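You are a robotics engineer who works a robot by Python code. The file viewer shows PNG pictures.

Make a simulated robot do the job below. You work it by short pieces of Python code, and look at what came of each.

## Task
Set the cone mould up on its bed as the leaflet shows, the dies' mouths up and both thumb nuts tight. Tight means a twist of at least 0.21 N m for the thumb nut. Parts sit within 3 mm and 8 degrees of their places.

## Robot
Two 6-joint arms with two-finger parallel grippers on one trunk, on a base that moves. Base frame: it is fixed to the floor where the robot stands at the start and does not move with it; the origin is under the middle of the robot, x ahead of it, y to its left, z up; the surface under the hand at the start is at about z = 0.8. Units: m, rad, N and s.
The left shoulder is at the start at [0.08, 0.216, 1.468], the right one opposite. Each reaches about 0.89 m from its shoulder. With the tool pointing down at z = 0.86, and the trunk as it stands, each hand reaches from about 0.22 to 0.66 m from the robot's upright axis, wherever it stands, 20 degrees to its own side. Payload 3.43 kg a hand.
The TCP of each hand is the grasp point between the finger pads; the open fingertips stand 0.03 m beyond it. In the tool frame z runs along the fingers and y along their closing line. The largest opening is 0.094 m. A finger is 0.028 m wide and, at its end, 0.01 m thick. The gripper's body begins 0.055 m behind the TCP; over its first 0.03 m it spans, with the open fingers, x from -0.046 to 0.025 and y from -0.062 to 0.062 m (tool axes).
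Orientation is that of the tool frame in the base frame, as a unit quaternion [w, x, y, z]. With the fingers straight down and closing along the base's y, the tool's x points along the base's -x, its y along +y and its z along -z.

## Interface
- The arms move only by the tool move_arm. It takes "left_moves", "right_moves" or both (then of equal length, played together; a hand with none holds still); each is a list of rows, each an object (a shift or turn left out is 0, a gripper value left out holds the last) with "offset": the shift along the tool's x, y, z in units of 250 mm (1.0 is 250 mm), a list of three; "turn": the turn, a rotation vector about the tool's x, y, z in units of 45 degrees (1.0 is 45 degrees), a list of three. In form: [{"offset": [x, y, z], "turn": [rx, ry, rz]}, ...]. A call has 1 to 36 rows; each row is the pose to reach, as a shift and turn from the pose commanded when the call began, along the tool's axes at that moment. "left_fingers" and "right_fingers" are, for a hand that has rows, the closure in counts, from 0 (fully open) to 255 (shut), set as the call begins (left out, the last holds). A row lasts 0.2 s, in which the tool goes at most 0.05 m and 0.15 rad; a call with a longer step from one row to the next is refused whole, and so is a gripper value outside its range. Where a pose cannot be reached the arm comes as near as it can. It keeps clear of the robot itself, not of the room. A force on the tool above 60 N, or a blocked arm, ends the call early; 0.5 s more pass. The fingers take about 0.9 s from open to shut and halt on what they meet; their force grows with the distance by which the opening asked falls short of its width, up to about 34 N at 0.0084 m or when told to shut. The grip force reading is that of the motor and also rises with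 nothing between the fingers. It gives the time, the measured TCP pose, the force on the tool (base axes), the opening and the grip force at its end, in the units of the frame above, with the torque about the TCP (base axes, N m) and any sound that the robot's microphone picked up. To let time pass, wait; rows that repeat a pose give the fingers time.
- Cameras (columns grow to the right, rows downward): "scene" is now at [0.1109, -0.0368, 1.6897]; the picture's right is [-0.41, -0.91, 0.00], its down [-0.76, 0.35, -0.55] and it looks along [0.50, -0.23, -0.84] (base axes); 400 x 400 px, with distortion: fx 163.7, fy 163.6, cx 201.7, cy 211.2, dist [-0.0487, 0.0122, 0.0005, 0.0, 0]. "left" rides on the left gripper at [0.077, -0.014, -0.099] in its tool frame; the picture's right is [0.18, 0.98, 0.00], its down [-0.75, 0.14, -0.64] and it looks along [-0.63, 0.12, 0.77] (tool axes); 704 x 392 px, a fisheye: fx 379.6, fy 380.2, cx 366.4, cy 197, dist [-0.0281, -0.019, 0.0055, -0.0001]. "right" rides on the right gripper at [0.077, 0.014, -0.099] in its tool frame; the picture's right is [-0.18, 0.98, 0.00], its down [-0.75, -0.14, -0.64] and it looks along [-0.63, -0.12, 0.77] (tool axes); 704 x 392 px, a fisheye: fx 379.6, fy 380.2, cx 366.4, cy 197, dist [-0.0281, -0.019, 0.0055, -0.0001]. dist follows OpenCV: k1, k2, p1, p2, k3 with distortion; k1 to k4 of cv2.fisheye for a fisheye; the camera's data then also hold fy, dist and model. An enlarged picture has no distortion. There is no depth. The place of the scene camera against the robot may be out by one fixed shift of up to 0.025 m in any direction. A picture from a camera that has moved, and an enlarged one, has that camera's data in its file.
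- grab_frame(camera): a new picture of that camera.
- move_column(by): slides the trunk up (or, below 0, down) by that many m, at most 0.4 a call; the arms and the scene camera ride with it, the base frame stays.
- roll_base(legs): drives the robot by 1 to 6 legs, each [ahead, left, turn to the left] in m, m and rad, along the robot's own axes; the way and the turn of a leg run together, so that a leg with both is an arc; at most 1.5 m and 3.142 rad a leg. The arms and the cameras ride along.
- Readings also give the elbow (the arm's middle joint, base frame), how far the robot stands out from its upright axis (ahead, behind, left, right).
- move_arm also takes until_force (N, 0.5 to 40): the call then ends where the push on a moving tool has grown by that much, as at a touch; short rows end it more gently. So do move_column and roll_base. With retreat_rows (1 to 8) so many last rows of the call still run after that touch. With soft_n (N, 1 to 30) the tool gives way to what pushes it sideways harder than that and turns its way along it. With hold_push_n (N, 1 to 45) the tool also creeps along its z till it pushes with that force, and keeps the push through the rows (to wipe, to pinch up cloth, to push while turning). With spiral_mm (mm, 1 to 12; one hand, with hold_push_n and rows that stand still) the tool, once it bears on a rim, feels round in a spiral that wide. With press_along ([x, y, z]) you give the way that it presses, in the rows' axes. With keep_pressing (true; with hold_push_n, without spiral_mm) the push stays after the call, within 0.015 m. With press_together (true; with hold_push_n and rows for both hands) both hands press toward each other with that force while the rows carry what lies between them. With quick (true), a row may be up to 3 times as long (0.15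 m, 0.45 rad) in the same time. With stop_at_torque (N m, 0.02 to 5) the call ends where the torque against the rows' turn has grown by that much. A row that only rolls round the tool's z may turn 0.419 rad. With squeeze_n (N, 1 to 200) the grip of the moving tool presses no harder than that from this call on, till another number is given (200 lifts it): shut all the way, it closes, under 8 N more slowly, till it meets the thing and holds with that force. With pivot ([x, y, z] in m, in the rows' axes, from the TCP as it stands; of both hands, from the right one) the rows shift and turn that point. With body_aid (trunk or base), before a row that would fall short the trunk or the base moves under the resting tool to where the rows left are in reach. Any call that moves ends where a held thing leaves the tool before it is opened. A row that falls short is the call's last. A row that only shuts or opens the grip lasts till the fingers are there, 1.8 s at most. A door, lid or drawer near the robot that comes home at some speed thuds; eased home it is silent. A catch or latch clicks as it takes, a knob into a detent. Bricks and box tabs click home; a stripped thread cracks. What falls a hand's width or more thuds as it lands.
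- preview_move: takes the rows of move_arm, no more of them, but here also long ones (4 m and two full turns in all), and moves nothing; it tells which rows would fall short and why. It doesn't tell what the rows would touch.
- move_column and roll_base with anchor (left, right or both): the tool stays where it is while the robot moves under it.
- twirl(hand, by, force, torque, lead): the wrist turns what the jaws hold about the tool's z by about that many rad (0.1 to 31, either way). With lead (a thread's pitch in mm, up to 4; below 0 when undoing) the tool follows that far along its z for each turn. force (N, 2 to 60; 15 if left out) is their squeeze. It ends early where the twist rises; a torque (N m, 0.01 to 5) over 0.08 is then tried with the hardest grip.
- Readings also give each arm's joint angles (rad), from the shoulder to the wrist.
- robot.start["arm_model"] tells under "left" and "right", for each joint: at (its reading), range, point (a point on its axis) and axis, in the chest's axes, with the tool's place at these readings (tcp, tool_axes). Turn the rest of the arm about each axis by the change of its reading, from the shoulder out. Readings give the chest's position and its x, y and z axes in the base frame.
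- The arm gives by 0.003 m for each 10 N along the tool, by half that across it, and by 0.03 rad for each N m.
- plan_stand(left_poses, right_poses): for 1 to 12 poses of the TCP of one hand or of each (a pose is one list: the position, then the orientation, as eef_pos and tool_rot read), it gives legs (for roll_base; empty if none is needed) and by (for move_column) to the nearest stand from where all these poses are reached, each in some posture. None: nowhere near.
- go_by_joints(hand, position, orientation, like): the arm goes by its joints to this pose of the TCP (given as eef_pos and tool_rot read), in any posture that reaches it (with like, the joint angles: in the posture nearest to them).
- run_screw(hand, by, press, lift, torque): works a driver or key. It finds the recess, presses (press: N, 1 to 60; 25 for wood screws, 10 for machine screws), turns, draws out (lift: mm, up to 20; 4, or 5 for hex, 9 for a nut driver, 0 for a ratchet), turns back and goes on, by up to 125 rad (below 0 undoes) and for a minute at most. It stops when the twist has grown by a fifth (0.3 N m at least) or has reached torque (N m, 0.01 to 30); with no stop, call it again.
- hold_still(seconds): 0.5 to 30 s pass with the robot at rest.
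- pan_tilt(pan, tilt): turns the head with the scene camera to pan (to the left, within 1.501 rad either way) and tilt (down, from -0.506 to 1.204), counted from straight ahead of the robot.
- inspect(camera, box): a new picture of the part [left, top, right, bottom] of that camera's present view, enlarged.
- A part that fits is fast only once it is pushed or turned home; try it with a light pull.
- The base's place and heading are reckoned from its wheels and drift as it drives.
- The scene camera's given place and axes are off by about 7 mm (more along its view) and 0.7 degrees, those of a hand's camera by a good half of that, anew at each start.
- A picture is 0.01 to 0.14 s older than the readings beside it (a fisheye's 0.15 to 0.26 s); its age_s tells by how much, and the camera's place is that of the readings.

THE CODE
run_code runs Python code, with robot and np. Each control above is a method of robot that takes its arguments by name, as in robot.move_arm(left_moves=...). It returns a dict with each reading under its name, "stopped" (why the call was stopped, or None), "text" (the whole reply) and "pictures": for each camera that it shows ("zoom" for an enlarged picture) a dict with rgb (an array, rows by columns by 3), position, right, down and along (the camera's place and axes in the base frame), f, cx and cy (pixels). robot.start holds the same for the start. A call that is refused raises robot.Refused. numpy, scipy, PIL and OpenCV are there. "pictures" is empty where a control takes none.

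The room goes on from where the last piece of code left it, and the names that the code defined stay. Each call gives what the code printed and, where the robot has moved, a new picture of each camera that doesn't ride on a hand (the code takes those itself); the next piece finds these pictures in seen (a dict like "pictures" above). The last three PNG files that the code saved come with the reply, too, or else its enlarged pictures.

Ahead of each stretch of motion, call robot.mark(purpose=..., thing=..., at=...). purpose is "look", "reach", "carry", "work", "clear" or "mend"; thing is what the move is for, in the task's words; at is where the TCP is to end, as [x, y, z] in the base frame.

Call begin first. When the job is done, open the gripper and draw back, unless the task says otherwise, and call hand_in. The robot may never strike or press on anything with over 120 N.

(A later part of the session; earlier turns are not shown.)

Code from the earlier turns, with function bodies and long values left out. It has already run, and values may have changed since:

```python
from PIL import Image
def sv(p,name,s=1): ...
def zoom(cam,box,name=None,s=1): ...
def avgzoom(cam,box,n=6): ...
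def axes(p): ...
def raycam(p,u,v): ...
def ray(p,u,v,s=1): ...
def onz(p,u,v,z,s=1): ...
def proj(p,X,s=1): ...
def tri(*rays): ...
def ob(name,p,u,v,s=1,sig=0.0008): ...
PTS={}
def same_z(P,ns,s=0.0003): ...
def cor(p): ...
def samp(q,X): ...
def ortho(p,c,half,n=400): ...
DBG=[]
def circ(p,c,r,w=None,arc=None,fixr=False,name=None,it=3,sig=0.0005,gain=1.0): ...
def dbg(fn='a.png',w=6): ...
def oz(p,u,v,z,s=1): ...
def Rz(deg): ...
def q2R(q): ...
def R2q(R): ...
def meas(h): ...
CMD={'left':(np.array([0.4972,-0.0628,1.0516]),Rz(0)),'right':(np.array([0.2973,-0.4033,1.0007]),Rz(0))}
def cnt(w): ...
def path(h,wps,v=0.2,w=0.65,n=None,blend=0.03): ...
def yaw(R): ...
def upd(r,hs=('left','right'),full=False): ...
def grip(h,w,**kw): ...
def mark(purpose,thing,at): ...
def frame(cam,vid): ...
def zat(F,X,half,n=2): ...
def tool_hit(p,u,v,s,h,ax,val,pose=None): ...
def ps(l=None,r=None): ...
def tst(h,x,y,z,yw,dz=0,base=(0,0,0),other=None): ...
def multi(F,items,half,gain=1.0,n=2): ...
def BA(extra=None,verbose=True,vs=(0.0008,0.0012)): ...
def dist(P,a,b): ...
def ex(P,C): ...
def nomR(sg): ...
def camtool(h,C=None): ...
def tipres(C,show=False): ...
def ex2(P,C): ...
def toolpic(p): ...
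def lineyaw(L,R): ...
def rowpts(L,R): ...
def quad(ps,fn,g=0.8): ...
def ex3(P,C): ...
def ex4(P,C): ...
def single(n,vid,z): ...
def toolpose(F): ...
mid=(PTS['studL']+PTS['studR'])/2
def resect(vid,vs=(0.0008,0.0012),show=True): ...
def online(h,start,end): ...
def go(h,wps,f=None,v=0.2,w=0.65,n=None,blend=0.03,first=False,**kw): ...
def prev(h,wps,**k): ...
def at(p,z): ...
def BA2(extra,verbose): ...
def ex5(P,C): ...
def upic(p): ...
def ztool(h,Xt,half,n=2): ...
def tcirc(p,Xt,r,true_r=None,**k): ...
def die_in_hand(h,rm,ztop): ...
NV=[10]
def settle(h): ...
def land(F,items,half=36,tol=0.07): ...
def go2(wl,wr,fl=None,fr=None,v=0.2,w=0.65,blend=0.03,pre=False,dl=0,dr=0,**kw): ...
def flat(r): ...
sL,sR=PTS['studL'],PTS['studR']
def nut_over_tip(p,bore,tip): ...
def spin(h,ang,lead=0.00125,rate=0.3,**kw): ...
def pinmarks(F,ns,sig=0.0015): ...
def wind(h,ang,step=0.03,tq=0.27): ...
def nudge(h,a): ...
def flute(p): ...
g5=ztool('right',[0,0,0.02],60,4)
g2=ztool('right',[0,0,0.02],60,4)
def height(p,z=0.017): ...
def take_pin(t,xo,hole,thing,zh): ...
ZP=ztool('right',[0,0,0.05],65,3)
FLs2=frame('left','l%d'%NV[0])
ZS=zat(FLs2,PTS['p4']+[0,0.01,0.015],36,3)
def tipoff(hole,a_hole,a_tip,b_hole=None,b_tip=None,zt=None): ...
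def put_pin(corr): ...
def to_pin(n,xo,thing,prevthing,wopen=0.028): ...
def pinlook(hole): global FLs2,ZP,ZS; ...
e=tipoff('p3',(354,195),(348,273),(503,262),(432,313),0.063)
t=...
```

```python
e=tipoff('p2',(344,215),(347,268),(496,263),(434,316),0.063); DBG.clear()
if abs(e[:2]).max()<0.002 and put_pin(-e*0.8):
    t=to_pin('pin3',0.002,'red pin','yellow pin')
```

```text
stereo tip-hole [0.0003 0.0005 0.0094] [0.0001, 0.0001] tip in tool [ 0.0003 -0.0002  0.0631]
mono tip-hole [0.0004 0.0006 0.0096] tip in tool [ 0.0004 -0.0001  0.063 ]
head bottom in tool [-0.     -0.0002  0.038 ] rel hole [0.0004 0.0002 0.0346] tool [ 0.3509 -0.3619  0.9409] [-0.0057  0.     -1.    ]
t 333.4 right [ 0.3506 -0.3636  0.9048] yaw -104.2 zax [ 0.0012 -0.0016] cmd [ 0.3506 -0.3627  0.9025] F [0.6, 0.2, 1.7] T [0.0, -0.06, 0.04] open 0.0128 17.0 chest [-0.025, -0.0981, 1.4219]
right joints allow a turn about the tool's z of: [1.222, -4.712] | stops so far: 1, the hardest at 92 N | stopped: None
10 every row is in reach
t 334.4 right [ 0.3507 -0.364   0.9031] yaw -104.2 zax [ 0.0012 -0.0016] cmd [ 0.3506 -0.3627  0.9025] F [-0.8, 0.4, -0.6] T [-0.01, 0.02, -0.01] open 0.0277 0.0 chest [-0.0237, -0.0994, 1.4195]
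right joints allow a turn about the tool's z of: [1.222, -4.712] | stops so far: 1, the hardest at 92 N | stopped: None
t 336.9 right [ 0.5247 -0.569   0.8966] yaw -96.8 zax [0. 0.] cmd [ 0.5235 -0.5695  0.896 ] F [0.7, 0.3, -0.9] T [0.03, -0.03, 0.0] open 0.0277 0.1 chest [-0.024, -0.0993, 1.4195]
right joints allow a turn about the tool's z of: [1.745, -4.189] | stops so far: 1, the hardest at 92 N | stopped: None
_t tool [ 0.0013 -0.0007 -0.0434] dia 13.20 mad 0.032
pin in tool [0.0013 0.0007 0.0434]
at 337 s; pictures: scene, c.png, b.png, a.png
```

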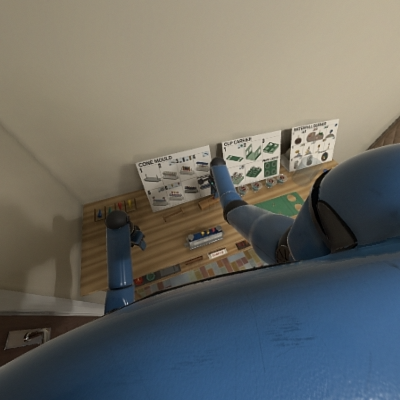

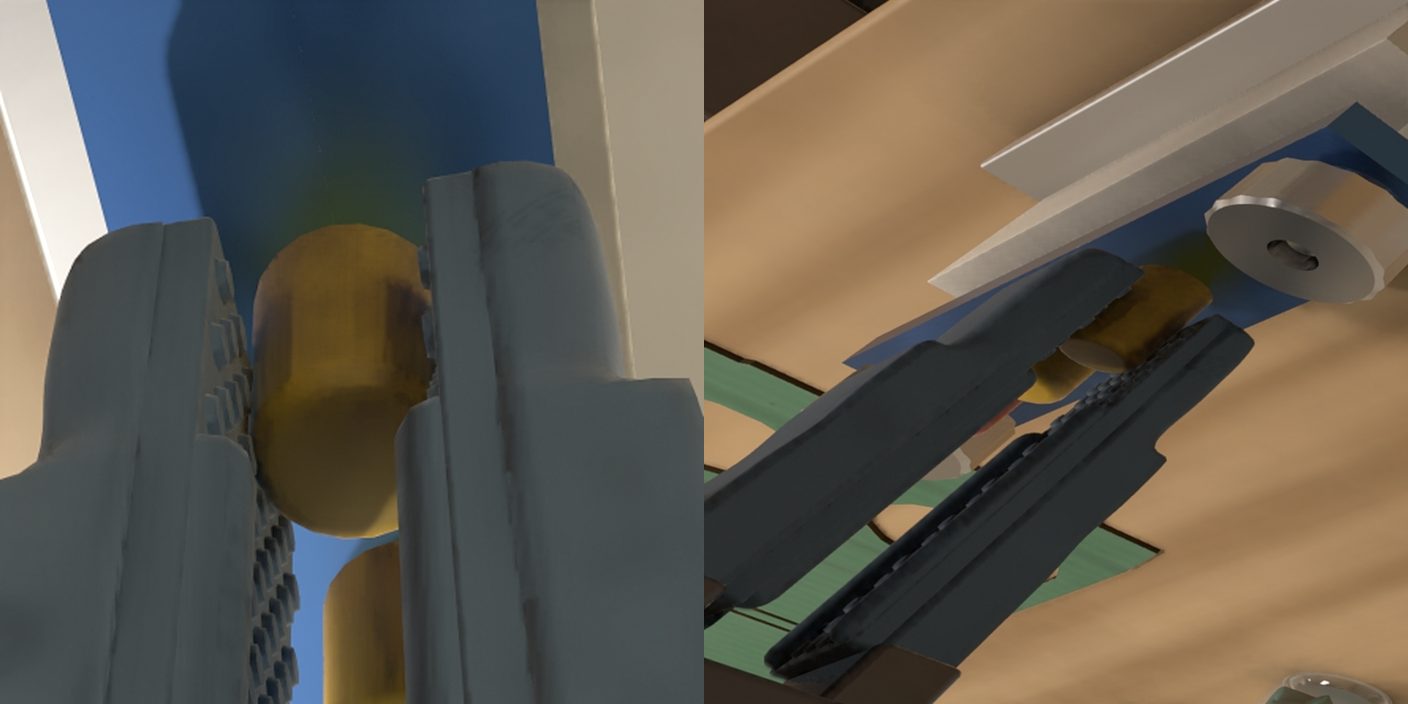

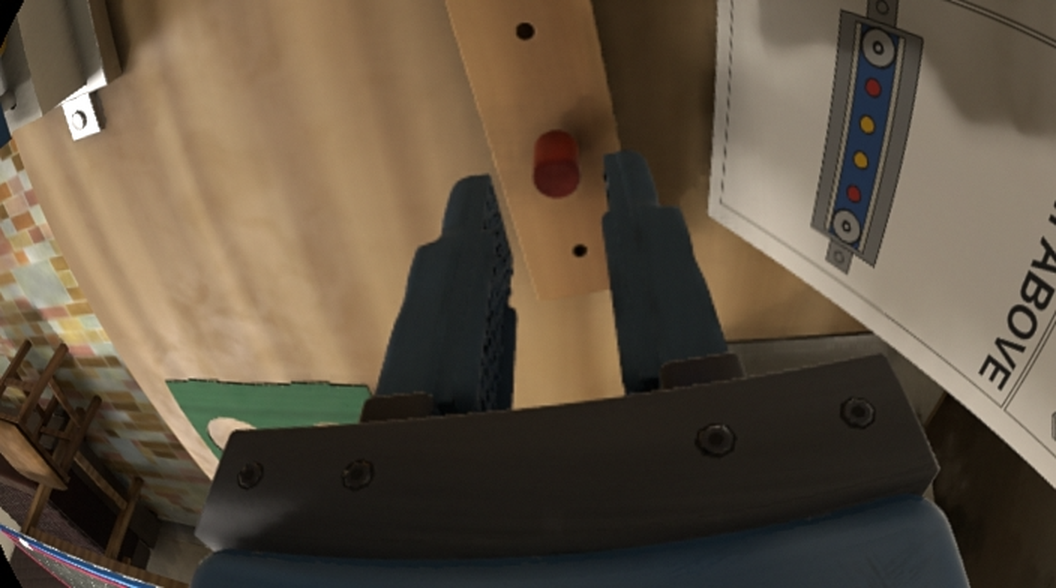

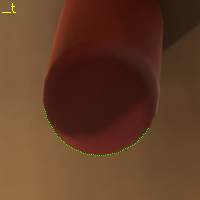

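```python
F,g=take_pin(t,0.002,'p1','red pin',0.94); pinlook('p1')
```

```text
t 338.8 right [ 0.524  -0.5717  0.871 ] yaw -96.8 zax [0. 0.] cmd [ 0.5242 -0.5703  0.8706] F [0.7, -1.1, -0.2] T [0.02, 0.02, -0.01] open 0.0277 0.1 chest [-0.0237, -0.0994, 1.4195]
right joints allow a turn about the tool's z of: [1.745, -4.189] | stops so far: 1, the hardest at 92 N | stopped: None
t 340.1 right [ 0.5241 -0.5716  0.8712] yaw -96.8 zax [0. 0.] cmd [ 0.5242 -0.5703  0.8706] F [-0.5, 0.1, 0.2] T [0.02, 0.05, 0.01] open 0.0128 17.1 chest [-0.024, -0.0993, 1.4195]
right joints allow a turn about the tool's z of: [1.745, -4.189] | stops so far: 1, the hardest at 92 N | stopped: None
11 every row is in reach
t 342.9 right [ 0.3568 -0.3346  0.9396] yaw -104.4 zax [ 0.0012 -0.0016] cmd [ 0.3577 -0.3353  0.94  ] F [0.7, 0.1, -0.5] T [0.01, -0.01, -0.02] open 0.0128 17.0 chest [-0.0242, -0.0994, 1.4195]
right joints allow a turn about the tool's z of: [1.222, -4.712] | stops so far: 1, the hardest at 92 N | stopped: None
at 343 s; pictures: scene, b.png, c.png
```

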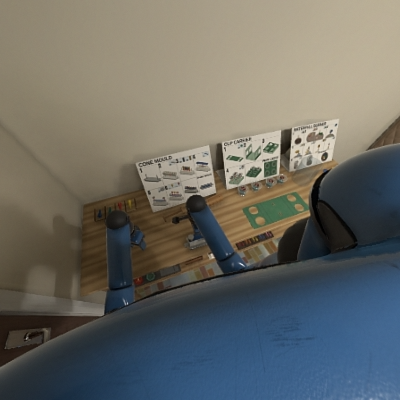

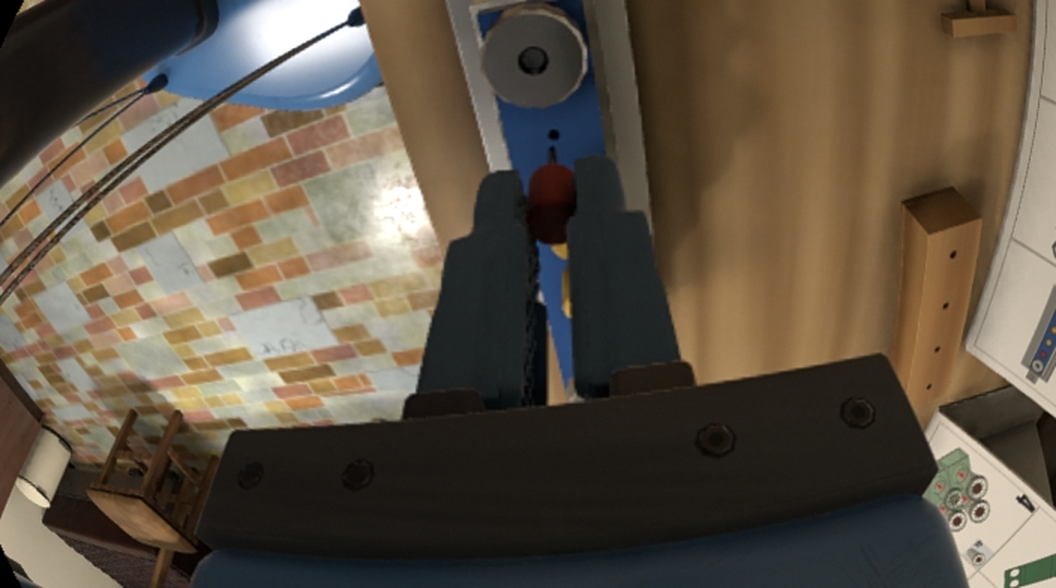

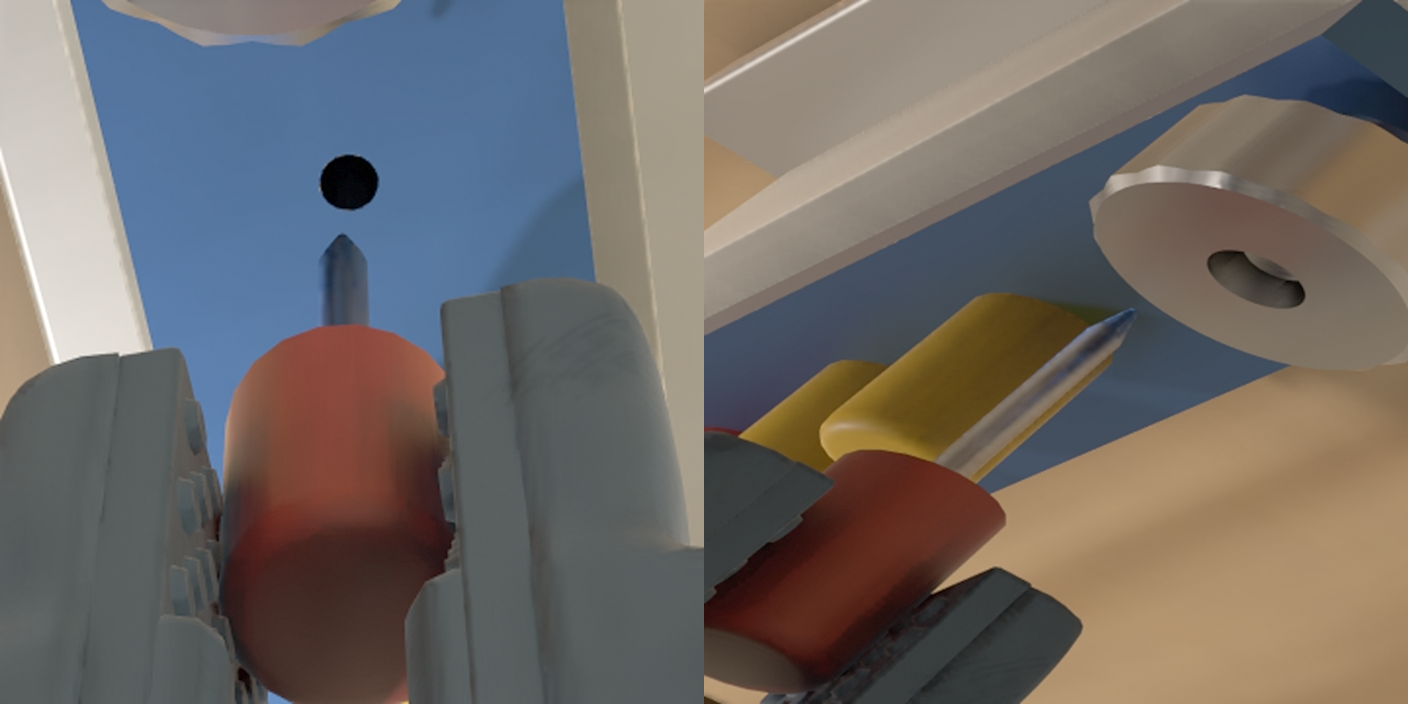

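```python
e=tipoff('p1',(349,182),(342,240),zt=0.0632); DBG.clear()
if abs(e[:2]).max()<0.002 and put_pin(-e*0.8):
    p,R=CMD['right']; wr=[(at(p,0.945),None),([0.40,-0.57,0.965],None)]
    if prev('right',wr,blend=0.018):
        mark('clear','cone mould',wr[-1][0]); grip('right',0.04,squeeze_n=200); go('right',wr,f=0.094,blend=0.018)
        FS=frame('scene','sf'); SZ=zat(FS,mid-[0,0,0.02],22,5); sv(SZ,'a.png',2.5)
        sv(zat(FS,[0.5,-0.3,0.82],90,3),'b.png',2.5)
        FLf=frame('left','lf'); LZ=zat(FLf,mid-[0,0,0.01],55,3); sv(LZ,'c.png',1.5)
```

```text
mono tip-hole [-0.0006  0.      0.0085] tip in tool [ 0.0023 -0.0001  0.0632]
head bottom in tool [ 0.0019 -0.0001  0.038 ] rel hole [-0.0008 -0.0003  0.0337] tool [ 0.3563 -0.3352  0.9401] [ 0.0015 -0.0014 -1.    ]
t 345.8 right [ 0.3584 -0.3356  0.9053] yaw -104.3 zax [ 0.0012 -0.0016] cmd [ 0.3582 -0.3353  0.9053] F [0.5, 1.0, 0.9] T [0.03, 0.0, 0.04] open 0.0128 17.8 chest [-0.0242, -0.0992, 1.4195]
right joints allow a turn about the tool's z of: [1.222, -4.712] | stops so far: 1, the hardest at 92 N | stopped in row 3 (right hand): the force on the tool changed by as much as was asked; the commanded pose now lies on the row's line, as far along as the tool got | stopped: stopped in row 3 (right hand): the force on the tool changed by as much as was asked; the commanded pose now lies on the row's line, as far along as the tool got
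9 every row is in reach
t 346.7 right [ 0.3586 -0.3356  0.905 ] yaw -104.3 zax [ 0.0012 -0.0016] cmd [ 0.3582 -0.3353  0.9053] F [-0.1, 0.3, 0.1] T [0.02, -0.01, 0.01] open 0.0399 0.0 chest [-0.0239, -0.0993, 1.4195]
right joints allow a turn about the tool's z of: [1.222, -4.712] | stops so far: 1, the hardest at 92 N | stopped: None
t 349.0 right [ 0.3995 -0.5715  0.9636] yaw -104.2 zax [0.0016 0.0012] cmd [ 0.4   -0.57   0.965] F [0.2, 0.4, -0.5] T [0.0, 0.03, 0.0] open 0.0939 0.0 chest [-0.0239, -0.0992, 1.4195]
right joints allow a turn about the tool's z of: [1.745, -4.189] | stops so far: 1, the hardest at 92 N | stopped: None
at 349 s; pictures: scene, a.png, b.png, c.png
```

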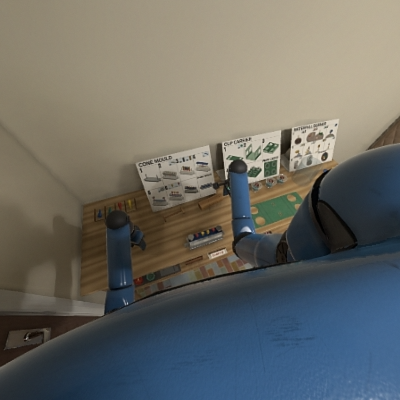

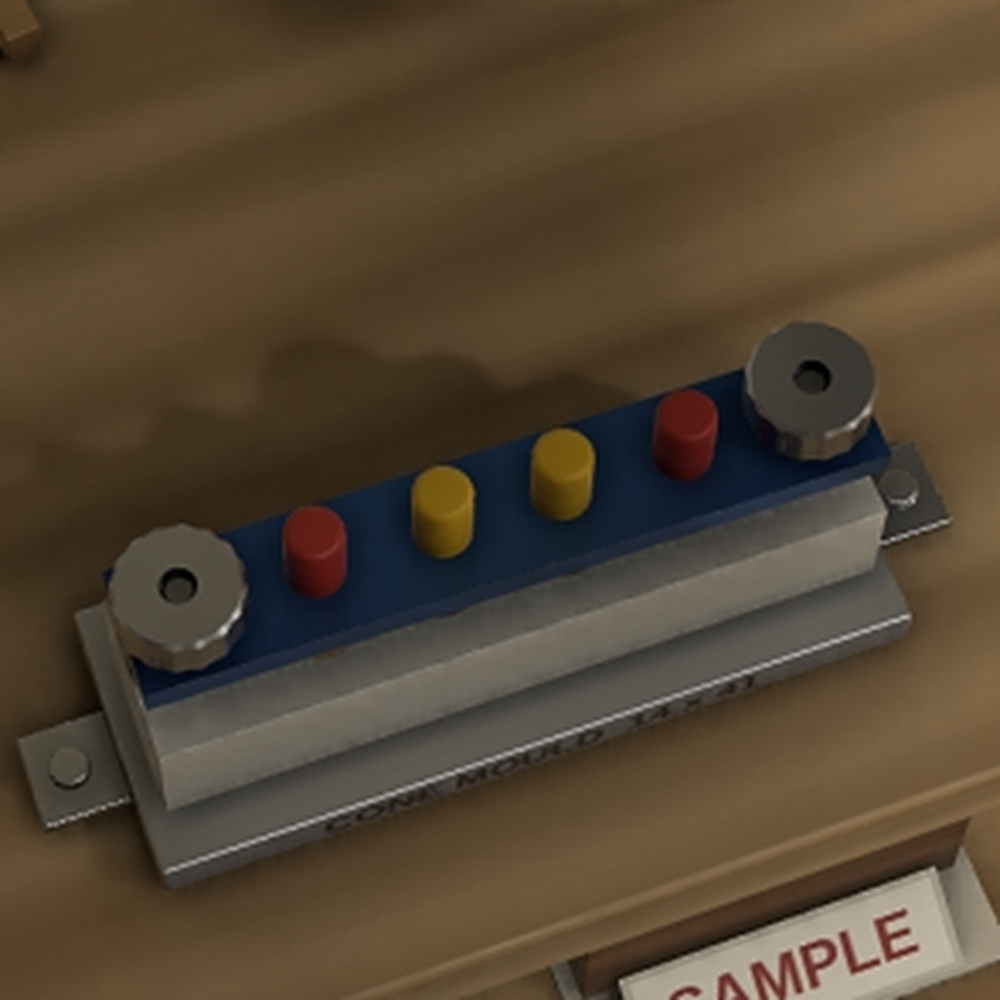

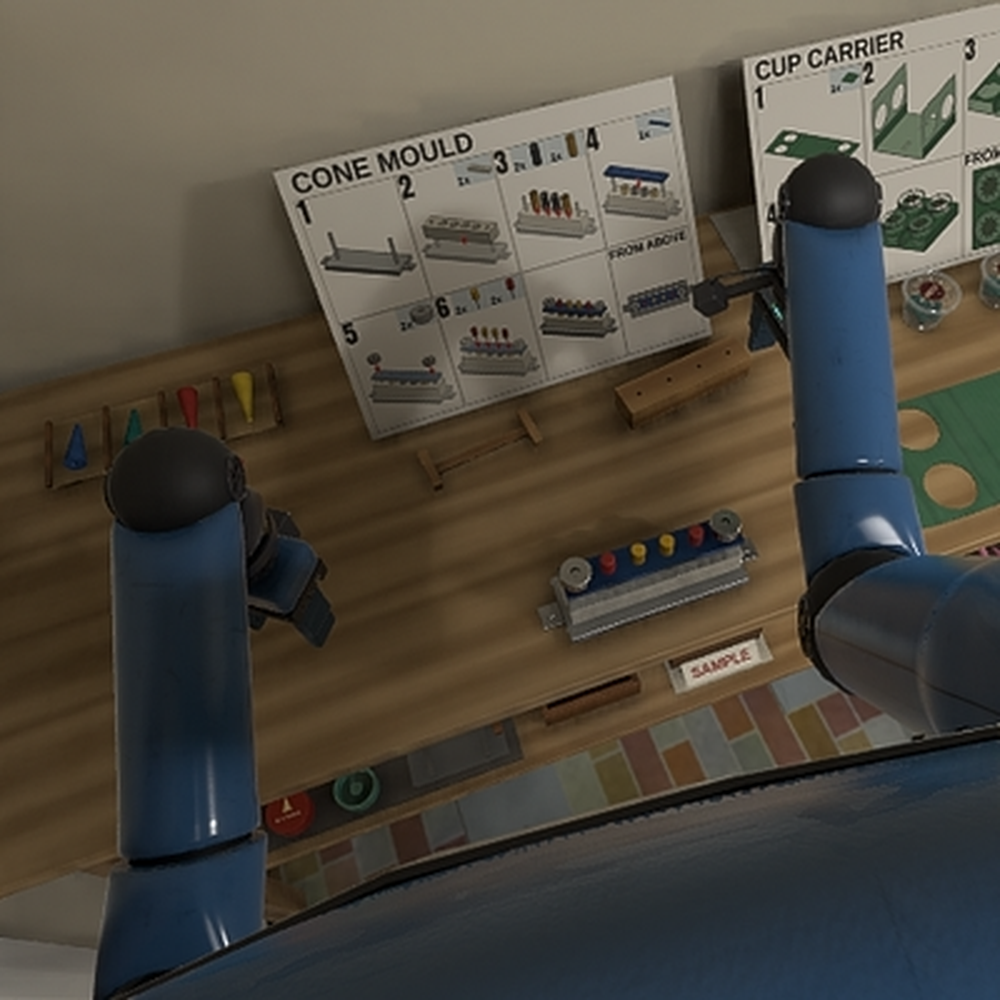

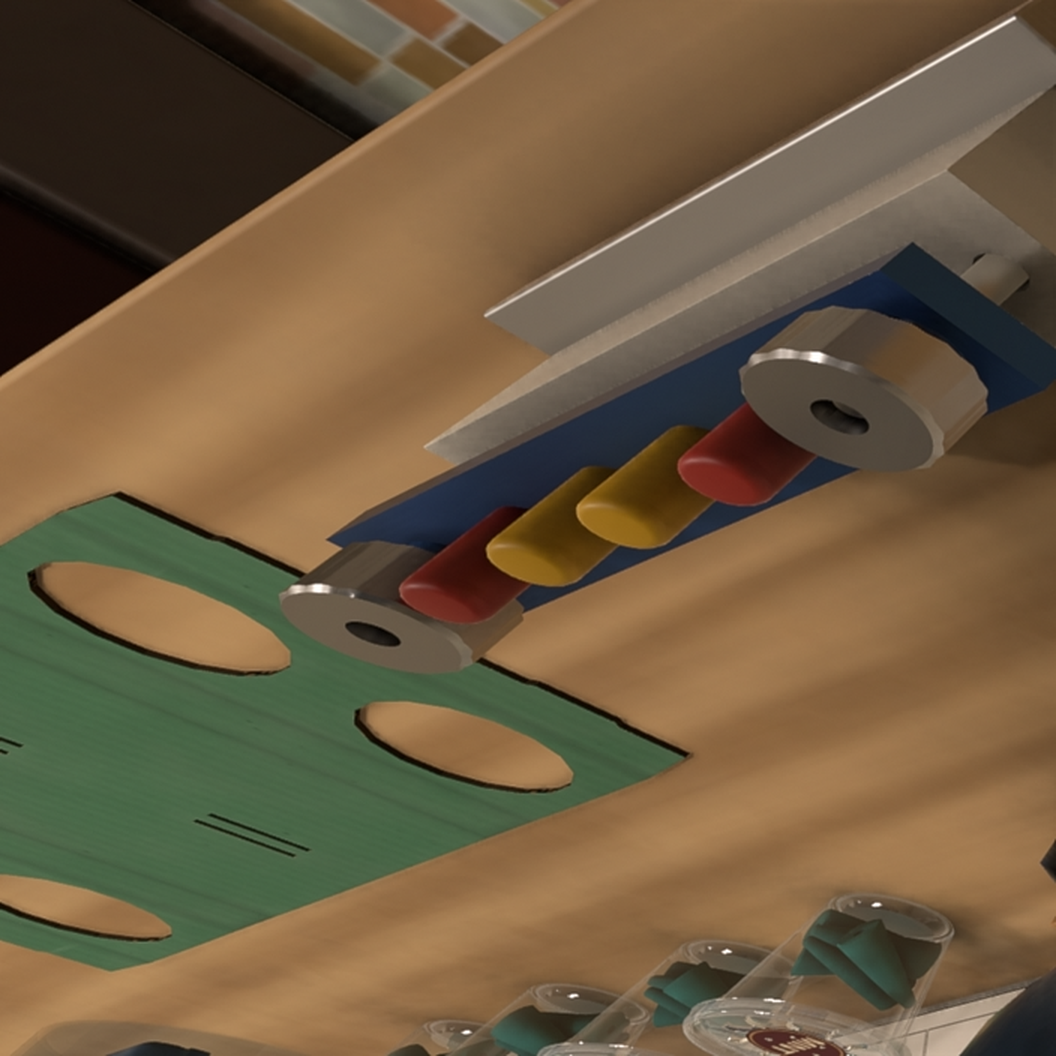

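```python
ims=[[ortho(p,at(s,0.884),0.021,450) for p in ps_] for s,ps_ in ((sL,(g2,SZ,LZ)),(sR,(g5,SZ,LZ)))]
Image.fromarray((255*(np.vstack([np.hstack(r_) for r_ in ims])/255.)**0.6).astype(np.uint8)).save('a.png')
for k,(u,v) in zip('1234',((313,533),(442,490),(564,453),(688,413))): print(k,oz(SZ,u,v,0.8883,2.5)-PTS['p'+k])
```

```text
1 [-0.0004  0.0004  0.0203]
2 [-0.0004 -0.0001  0.0203]
3 [-0.0009  0.0011  0.0203]
4 [-0.0011  0.0012  0.0203]
at 349 s; pictures: a.png
```

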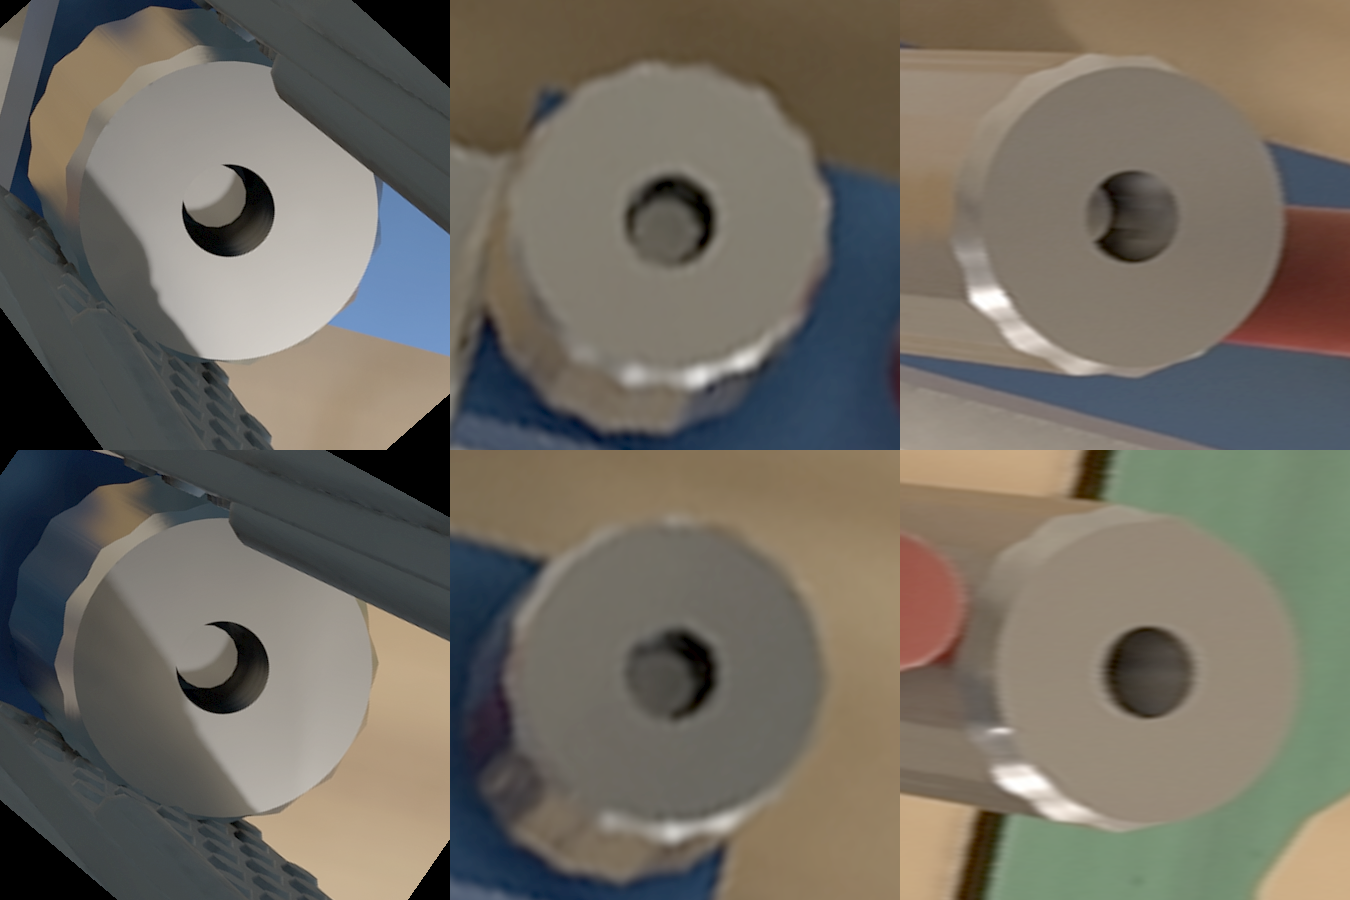

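Request:
hand_in()

```text
Handed in.
```

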